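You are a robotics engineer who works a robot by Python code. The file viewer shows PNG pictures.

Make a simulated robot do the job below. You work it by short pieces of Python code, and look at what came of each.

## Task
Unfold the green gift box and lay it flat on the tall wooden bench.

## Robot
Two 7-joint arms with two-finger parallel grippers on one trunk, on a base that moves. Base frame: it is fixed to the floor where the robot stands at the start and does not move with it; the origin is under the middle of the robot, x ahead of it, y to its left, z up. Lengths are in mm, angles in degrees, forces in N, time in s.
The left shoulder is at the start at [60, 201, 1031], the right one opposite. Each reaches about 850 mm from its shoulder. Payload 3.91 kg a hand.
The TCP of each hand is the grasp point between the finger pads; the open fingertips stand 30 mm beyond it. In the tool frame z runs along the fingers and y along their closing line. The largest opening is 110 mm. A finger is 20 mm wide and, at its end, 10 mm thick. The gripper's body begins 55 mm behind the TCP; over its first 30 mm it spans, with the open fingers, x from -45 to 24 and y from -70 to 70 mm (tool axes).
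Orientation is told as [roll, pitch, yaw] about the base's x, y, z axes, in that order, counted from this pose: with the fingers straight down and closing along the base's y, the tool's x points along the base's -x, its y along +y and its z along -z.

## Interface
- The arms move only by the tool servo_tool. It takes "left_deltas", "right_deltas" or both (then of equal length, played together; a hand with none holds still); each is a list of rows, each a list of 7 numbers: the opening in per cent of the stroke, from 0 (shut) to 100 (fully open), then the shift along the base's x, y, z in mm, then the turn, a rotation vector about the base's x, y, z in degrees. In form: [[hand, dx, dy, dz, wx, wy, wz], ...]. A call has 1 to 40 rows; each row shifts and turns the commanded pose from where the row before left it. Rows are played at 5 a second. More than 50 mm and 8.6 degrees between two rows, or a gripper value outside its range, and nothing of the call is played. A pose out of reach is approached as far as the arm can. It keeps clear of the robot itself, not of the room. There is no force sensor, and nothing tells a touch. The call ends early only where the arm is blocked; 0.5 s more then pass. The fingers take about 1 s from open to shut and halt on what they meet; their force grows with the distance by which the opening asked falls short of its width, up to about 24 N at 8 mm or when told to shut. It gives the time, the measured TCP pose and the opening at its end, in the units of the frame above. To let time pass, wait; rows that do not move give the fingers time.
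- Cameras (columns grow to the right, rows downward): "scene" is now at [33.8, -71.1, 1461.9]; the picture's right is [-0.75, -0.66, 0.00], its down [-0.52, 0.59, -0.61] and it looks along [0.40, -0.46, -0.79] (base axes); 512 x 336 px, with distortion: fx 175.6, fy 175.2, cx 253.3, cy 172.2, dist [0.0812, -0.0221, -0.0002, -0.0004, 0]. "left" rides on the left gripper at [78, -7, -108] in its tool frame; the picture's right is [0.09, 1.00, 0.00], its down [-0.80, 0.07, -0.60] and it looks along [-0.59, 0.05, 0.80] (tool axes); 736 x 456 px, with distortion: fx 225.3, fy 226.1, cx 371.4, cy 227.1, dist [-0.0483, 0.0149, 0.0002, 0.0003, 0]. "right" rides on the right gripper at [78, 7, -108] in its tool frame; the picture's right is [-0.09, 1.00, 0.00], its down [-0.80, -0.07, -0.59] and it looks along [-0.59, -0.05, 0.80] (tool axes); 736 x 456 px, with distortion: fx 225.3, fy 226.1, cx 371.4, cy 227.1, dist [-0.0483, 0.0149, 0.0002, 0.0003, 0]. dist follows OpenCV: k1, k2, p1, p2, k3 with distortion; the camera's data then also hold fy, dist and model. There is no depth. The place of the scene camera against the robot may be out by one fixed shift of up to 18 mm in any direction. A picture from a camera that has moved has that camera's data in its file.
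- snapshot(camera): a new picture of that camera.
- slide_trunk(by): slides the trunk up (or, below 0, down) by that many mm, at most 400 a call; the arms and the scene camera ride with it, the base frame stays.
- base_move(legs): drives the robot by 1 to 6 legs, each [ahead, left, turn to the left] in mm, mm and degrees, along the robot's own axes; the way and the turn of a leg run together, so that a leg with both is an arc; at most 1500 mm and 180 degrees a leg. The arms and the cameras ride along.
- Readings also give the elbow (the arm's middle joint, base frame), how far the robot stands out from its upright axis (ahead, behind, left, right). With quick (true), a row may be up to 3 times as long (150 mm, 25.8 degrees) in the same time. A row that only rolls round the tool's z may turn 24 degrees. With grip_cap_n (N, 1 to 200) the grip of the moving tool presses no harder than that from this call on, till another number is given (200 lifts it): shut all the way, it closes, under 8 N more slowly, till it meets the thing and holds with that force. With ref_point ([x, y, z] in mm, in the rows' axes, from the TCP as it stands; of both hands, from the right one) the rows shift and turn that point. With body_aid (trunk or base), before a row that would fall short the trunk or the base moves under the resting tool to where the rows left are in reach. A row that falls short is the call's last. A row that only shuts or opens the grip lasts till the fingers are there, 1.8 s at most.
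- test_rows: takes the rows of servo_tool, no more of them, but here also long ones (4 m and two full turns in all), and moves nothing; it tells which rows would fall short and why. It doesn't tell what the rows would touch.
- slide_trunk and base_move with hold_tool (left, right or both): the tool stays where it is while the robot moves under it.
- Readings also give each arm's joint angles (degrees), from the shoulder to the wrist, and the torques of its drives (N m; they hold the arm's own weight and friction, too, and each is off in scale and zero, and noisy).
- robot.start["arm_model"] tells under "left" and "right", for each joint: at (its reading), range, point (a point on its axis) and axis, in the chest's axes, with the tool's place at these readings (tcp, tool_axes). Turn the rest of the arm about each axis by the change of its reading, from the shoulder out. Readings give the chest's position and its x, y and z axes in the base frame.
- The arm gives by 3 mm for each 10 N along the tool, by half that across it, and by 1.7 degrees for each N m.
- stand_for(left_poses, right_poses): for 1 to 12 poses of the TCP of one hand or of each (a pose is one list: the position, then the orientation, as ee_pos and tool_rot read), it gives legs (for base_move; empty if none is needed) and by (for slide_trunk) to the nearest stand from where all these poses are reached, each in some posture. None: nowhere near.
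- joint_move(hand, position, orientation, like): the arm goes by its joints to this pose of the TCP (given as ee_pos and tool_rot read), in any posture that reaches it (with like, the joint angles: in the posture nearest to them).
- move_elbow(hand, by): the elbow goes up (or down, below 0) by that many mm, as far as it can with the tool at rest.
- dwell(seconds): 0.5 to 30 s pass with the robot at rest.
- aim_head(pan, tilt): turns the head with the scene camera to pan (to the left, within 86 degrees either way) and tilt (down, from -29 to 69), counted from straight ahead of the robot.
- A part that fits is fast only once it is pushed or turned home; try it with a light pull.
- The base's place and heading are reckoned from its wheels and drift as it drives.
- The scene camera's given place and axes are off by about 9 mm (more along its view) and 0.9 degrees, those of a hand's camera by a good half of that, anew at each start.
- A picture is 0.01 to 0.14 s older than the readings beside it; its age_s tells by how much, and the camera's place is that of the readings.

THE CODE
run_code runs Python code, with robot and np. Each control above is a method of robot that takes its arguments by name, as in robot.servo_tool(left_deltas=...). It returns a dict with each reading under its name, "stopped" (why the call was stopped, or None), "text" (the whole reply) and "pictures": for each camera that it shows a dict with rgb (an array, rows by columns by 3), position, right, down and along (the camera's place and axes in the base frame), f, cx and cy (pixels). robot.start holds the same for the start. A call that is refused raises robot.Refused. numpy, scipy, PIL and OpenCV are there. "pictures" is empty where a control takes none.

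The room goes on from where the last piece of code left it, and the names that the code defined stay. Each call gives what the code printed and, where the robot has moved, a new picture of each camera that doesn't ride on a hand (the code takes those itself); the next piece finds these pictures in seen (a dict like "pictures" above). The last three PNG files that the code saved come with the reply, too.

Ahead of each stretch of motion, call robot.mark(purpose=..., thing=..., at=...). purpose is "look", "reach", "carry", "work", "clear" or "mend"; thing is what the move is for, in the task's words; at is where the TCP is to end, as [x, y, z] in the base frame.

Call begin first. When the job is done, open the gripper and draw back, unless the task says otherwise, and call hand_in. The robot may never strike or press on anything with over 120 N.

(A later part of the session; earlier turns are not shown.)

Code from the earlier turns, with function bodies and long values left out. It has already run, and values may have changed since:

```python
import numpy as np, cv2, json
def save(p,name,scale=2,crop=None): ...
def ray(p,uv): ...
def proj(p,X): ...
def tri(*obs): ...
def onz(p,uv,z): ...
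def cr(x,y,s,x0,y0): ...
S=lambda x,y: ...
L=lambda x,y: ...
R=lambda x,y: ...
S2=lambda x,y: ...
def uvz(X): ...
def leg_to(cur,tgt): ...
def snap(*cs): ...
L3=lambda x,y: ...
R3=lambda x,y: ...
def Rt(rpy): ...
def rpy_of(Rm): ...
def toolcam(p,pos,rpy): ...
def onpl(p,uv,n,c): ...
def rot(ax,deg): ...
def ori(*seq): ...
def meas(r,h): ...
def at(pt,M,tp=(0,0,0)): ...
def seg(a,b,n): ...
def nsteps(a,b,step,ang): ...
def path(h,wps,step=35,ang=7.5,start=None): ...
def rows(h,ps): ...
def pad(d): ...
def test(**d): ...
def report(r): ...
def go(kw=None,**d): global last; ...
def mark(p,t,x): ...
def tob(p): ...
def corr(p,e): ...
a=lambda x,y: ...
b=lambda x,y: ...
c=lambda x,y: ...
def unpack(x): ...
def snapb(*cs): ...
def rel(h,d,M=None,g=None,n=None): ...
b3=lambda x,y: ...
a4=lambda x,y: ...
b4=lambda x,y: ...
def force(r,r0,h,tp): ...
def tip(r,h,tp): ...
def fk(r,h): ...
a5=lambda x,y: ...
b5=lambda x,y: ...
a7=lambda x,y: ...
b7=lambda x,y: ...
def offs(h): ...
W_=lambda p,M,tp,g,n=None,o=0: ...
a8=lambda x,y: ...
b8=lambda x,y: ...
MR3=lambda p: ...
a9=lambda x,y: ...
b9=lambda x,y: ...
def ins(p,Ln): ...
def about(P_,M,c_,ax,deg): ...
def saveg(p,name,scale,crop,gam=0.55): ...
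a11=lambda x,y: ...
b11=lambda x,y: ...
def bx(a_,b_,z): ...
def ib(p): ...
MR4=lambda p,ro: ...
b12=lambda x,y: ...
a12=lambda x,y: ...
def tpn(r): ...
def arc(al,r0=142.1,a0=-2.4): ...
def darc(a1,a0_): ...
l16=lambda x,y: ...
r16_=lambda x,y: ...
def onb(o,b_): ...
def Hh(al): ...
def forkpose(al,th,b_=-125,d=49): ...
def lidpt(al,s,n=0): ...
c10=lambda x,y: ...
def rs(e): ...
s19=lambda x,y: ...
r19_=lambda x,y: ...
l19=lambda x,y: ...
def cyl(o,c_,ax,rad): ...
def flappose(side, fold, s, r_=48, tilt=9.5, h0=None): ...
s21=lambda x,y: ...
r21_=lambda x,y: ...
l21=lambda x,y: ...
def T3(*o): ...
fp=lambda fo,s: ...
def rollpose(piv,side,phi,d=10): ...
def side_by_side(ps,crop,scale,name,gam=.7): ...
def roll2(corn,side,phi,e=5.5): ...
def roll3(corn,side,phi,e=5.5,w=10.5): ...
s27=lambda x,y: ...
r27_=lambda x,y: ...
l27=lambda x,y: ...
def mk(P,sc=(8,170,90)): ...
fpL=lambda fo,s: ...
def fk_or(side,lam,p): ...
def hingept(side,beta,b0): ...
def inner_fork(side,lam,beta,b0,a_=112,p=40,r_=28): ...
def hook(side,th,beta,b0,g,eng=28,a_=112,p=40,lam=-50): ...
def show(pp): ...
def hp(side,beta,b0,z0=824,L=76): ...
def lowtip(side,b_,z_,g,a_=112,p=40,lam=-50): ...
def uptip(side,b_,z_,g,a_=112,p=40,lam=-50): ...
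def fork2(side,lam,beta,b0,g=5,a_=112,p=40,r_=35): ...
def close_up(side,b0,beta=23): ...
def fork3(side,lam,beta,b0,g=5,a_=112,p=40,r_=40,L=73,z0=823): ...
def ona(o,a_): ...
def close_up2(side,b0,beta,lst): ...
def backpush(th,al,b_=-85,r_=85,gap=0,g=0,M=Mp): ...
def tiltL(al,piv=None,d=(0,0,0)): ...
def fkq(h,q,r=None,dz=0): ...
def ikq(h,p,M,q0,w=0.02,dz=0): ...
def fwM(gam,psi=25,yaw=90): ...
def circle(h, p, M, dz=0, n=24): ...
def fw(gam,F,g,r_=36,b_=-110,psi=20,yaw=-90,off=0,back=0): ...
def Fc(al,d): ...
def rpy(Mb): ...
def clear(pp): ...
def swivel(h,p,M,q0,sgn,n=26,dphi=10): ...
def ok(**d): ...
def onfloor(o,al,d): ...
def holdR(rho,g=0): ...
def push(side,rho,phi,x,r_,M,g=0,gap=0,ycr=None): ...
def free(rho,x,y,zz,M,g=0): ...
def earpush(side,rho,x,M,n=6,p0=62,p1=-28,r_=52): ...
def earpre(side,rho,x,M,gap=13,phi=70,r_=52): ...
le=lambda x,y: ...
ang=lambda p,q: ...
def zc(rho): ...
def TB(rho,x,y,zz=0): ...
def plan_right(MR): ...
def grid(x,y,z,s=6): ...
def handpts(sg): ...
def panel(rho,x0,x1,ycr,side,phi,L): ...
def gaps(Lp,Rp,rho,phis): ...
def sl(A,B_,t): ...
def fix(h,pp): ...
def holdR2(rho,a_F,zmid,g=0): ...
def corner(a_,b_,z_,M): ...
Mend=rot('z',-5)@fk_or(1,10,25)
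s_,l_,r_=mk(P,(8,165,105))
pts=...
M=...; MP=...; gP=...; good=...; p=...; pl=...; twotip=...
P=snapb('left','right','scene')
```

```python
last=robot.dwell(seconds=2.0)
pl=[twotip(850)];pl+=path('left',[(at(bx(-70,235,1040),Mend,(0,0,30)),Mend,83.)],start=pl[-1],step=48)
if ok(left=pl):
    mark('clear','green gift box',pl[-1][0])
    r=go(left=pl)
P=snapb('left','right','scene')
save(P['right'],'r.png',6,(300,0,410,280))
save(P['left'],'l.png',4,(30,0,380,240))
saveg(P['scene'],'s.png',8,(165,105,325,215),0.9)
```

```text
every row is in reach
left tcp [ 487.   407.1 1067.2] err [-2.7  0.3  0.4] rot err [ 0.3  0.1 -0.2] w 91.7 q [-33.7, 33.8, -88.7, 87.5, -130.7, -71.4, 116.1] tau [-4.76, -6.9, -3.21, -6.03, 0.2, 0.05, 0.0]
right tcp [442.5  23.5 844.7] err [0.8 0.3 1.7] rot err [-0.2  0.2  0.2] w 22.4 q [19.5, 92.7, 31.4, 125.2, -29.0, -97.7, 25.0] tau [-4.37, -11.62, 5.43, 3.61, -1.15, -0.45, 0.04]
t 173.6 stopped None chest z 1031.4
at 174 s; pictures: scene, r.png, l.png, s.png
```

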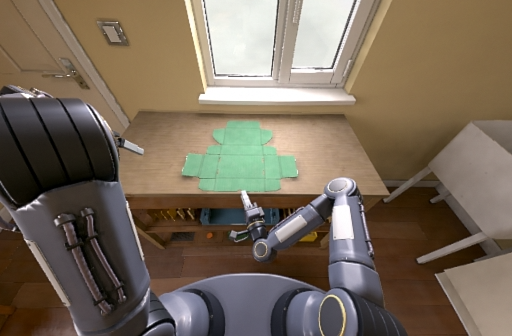

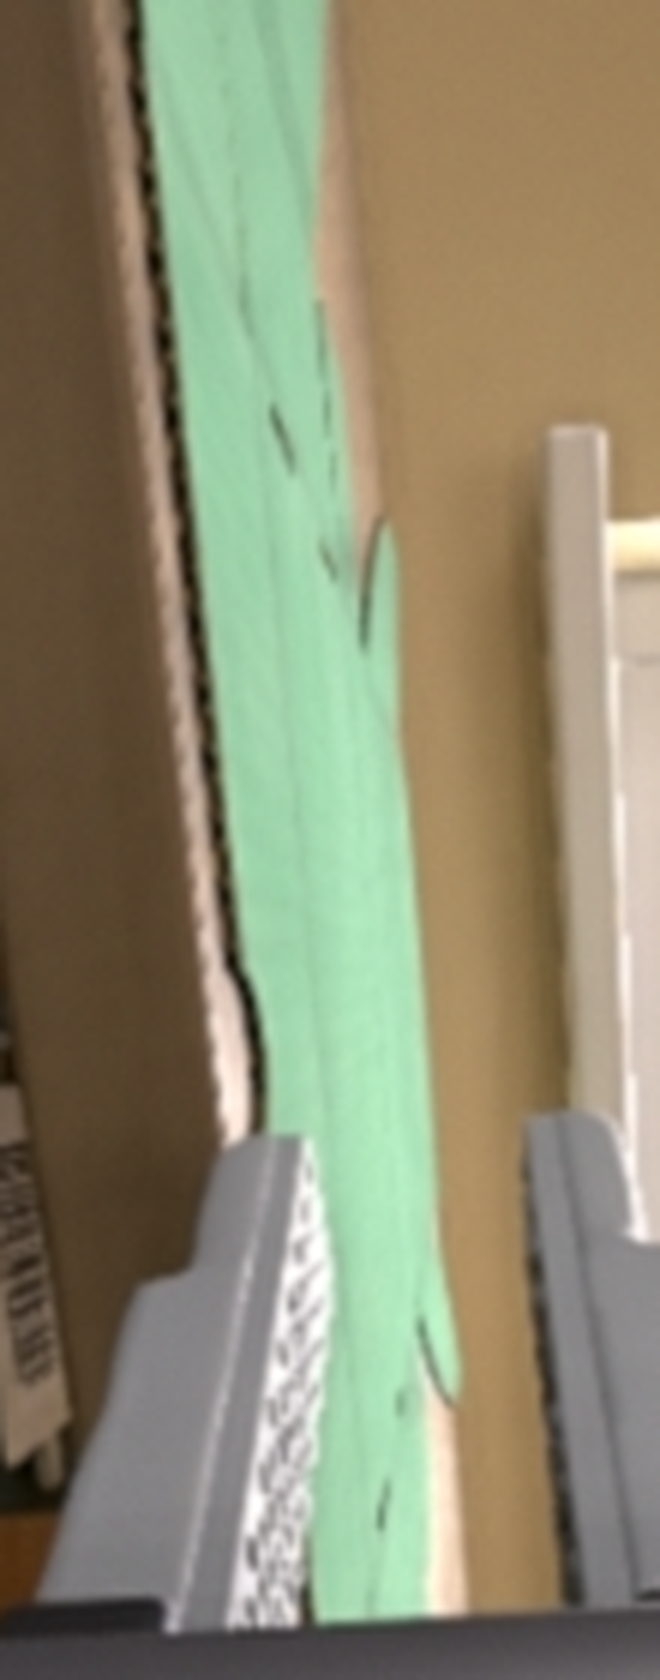

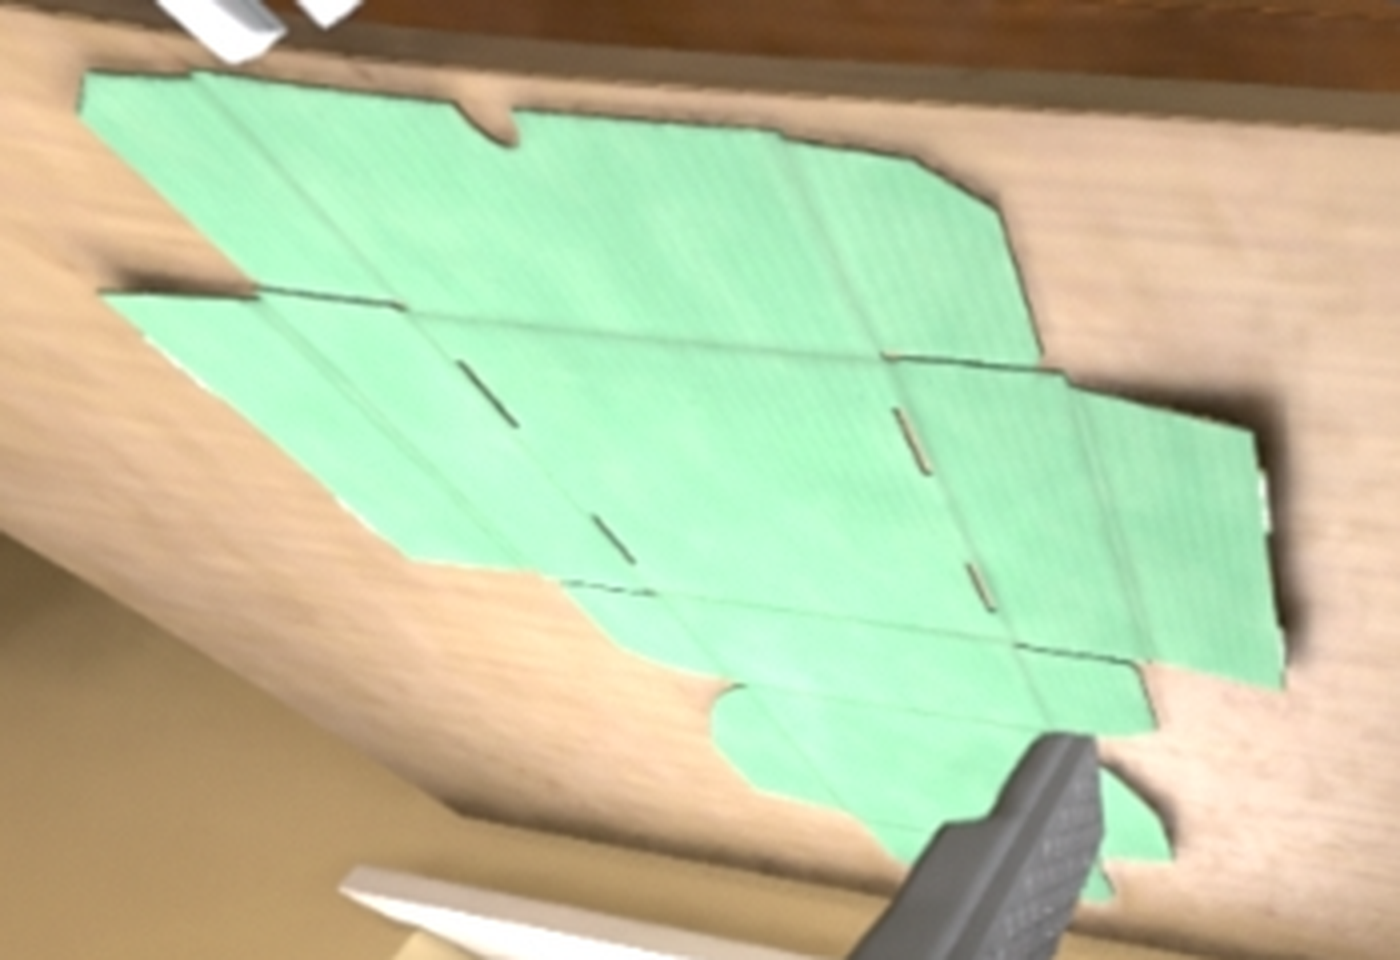

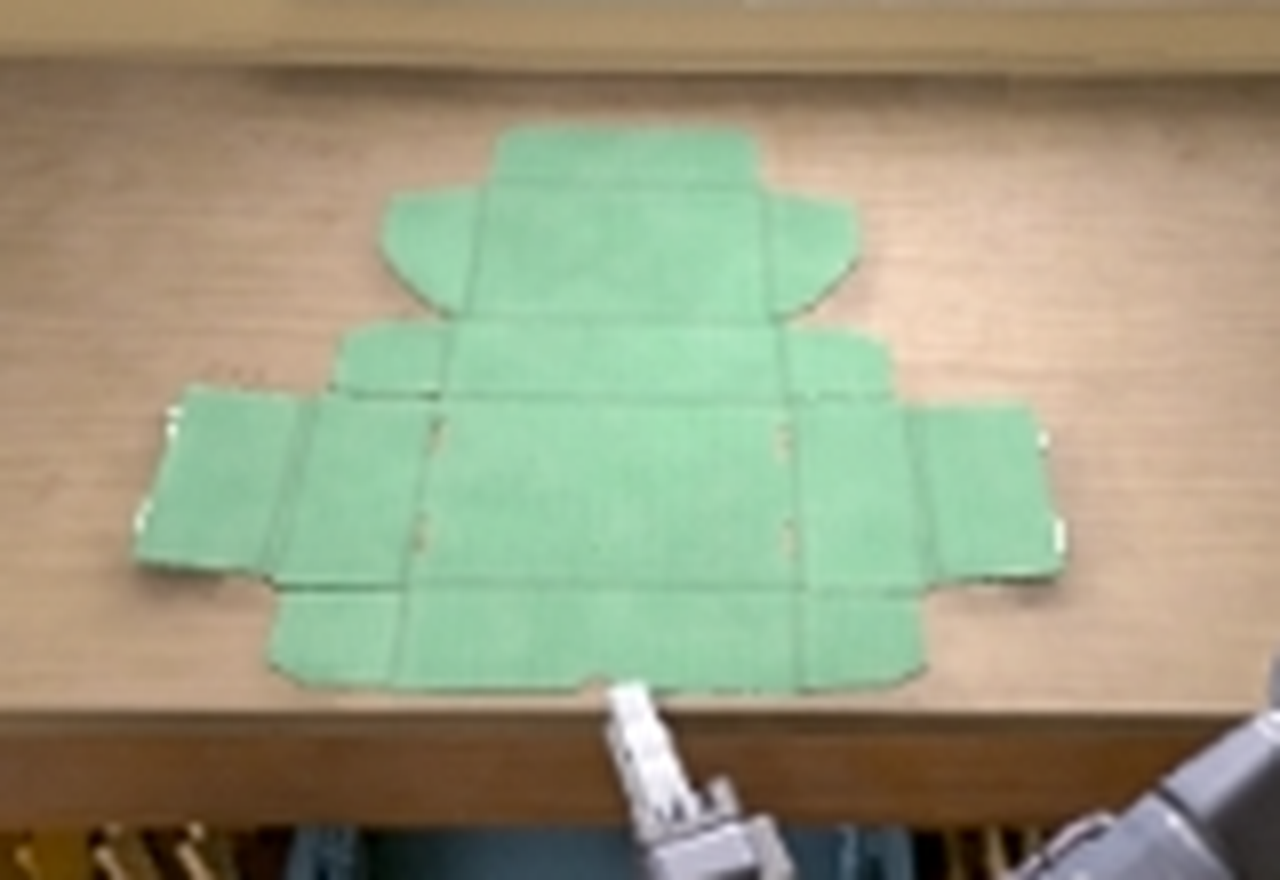

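```python
s_,l_,r_=mk(P,(8,165,105));l4=lambda x,y:(P['left'],cr(x,y,4,30,0))
print('L inner',T3(l4(1254,432),s_(135,561)),T3(l4(1283,688),s_(190,386)),'strip',T3(l4(1064,374),s_(272,581)),'base',T3(l4(888,358),s_(407,585)))
print('R inner',T3(l4(100,294),s_(1067,574)),'base',T3(l4(404,308),s_(803,590)))
print('front edge',onz(*s_(500,690),823),'far',onz(*s_(620,125),823),'bench edge',onz(*s_(500,711),820.7))
good=False
for tp,gam in(((445,-10,945),72),((455,0,940),75),((455,10,920),80)):
    Mq=fwM(gam,20,-90);pr=path('right',[(at(np.array(tp,float),Mq,(0,0,30)),Mq,60.)],step=40)
    good=ok(right=pr)
    if good: break
if good:
    clear(pr);mark('clear','green gift box',pr[-1][0]);r=go(right=pr)
P=snapb('scene');saveg(P['scene'],'s.png',8,(165,105,325,215),0.9)
```

```text
L inner (array([  0.6, 146.2, 831.3]), [0.2, 0.2]) (array([135.8, 145.1, 831.2]), [0.5, 0.5]) strip (array([ -8.7,  71.1, 824.1]), [1.0, 1.0]) base (array([ -7.9,  -3.8, 821.5]), [0.1, 0.1])
R inner (array([  -1. , -380.4,  828.1]), [1.5, 1.5]) base (array([  -8.4, -229.7,  820.6]), [1.0, 1.0])
front edge [493.4 103.3 823. ] far [989.2  55.3 823. ] bench edge [481.7 102.5 820.7]
every row is in reach
84.3 [396. -49. 824.] finger low 839.9
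97.8 [383. -60. 835.] finger low 861.8
116.9 [372. -71. 866.] finger low 882.2
141.2 [362. -81. 898.] finger low 903.0
left tcp [ 486.7  406.8 1067.6] err [-3.1 -0.   0.8] rot err [ 0.3  0.1 -0.2] w 91.7 q [-33.8, 33.0, -87.8, 87.4, -131.7, -70.8, 116.7] tau [-4.02, -6.02, -2.54, -6.15, 0.25, 0.05, -0.09]
right tcp [417.6 -18.5 954. ] err [-0.6  1.8  0.3] rot err [0.  0.  0.1] w 65.8 q [27.1, 70.7, 62.6, 144.4, 14.6, -87.8, 19.3] tau [-4.56, -11.09, 4.92, 0.45, -1.26, -0.33, 0.09]
t 174.9 stopped None chest z 1030.9
at 175 s; pictures: scene, s.png
```

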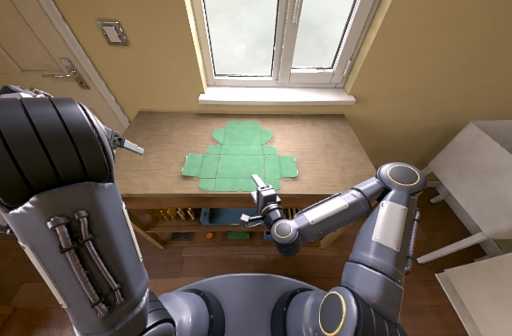

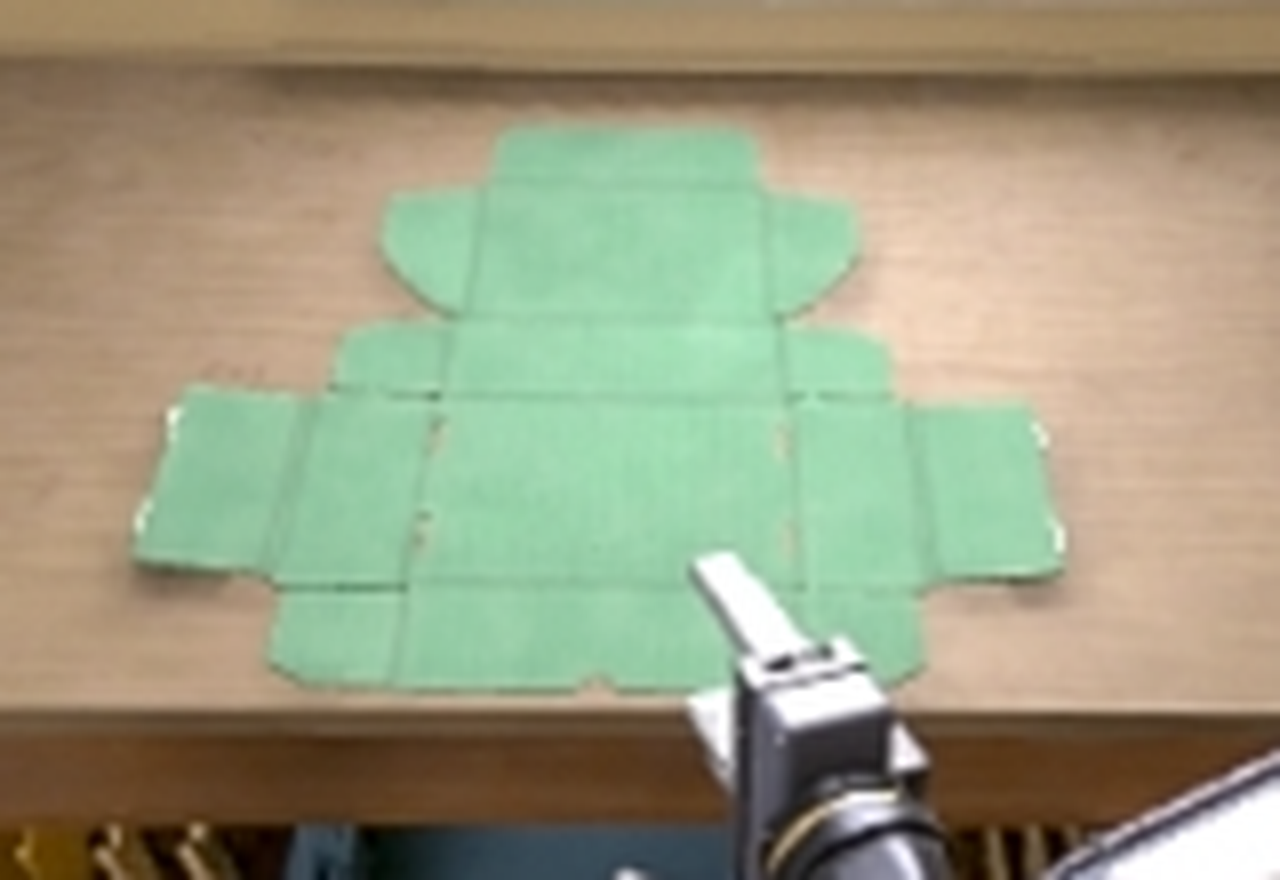

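Request:
hand_in()

```text
Handed in.
```

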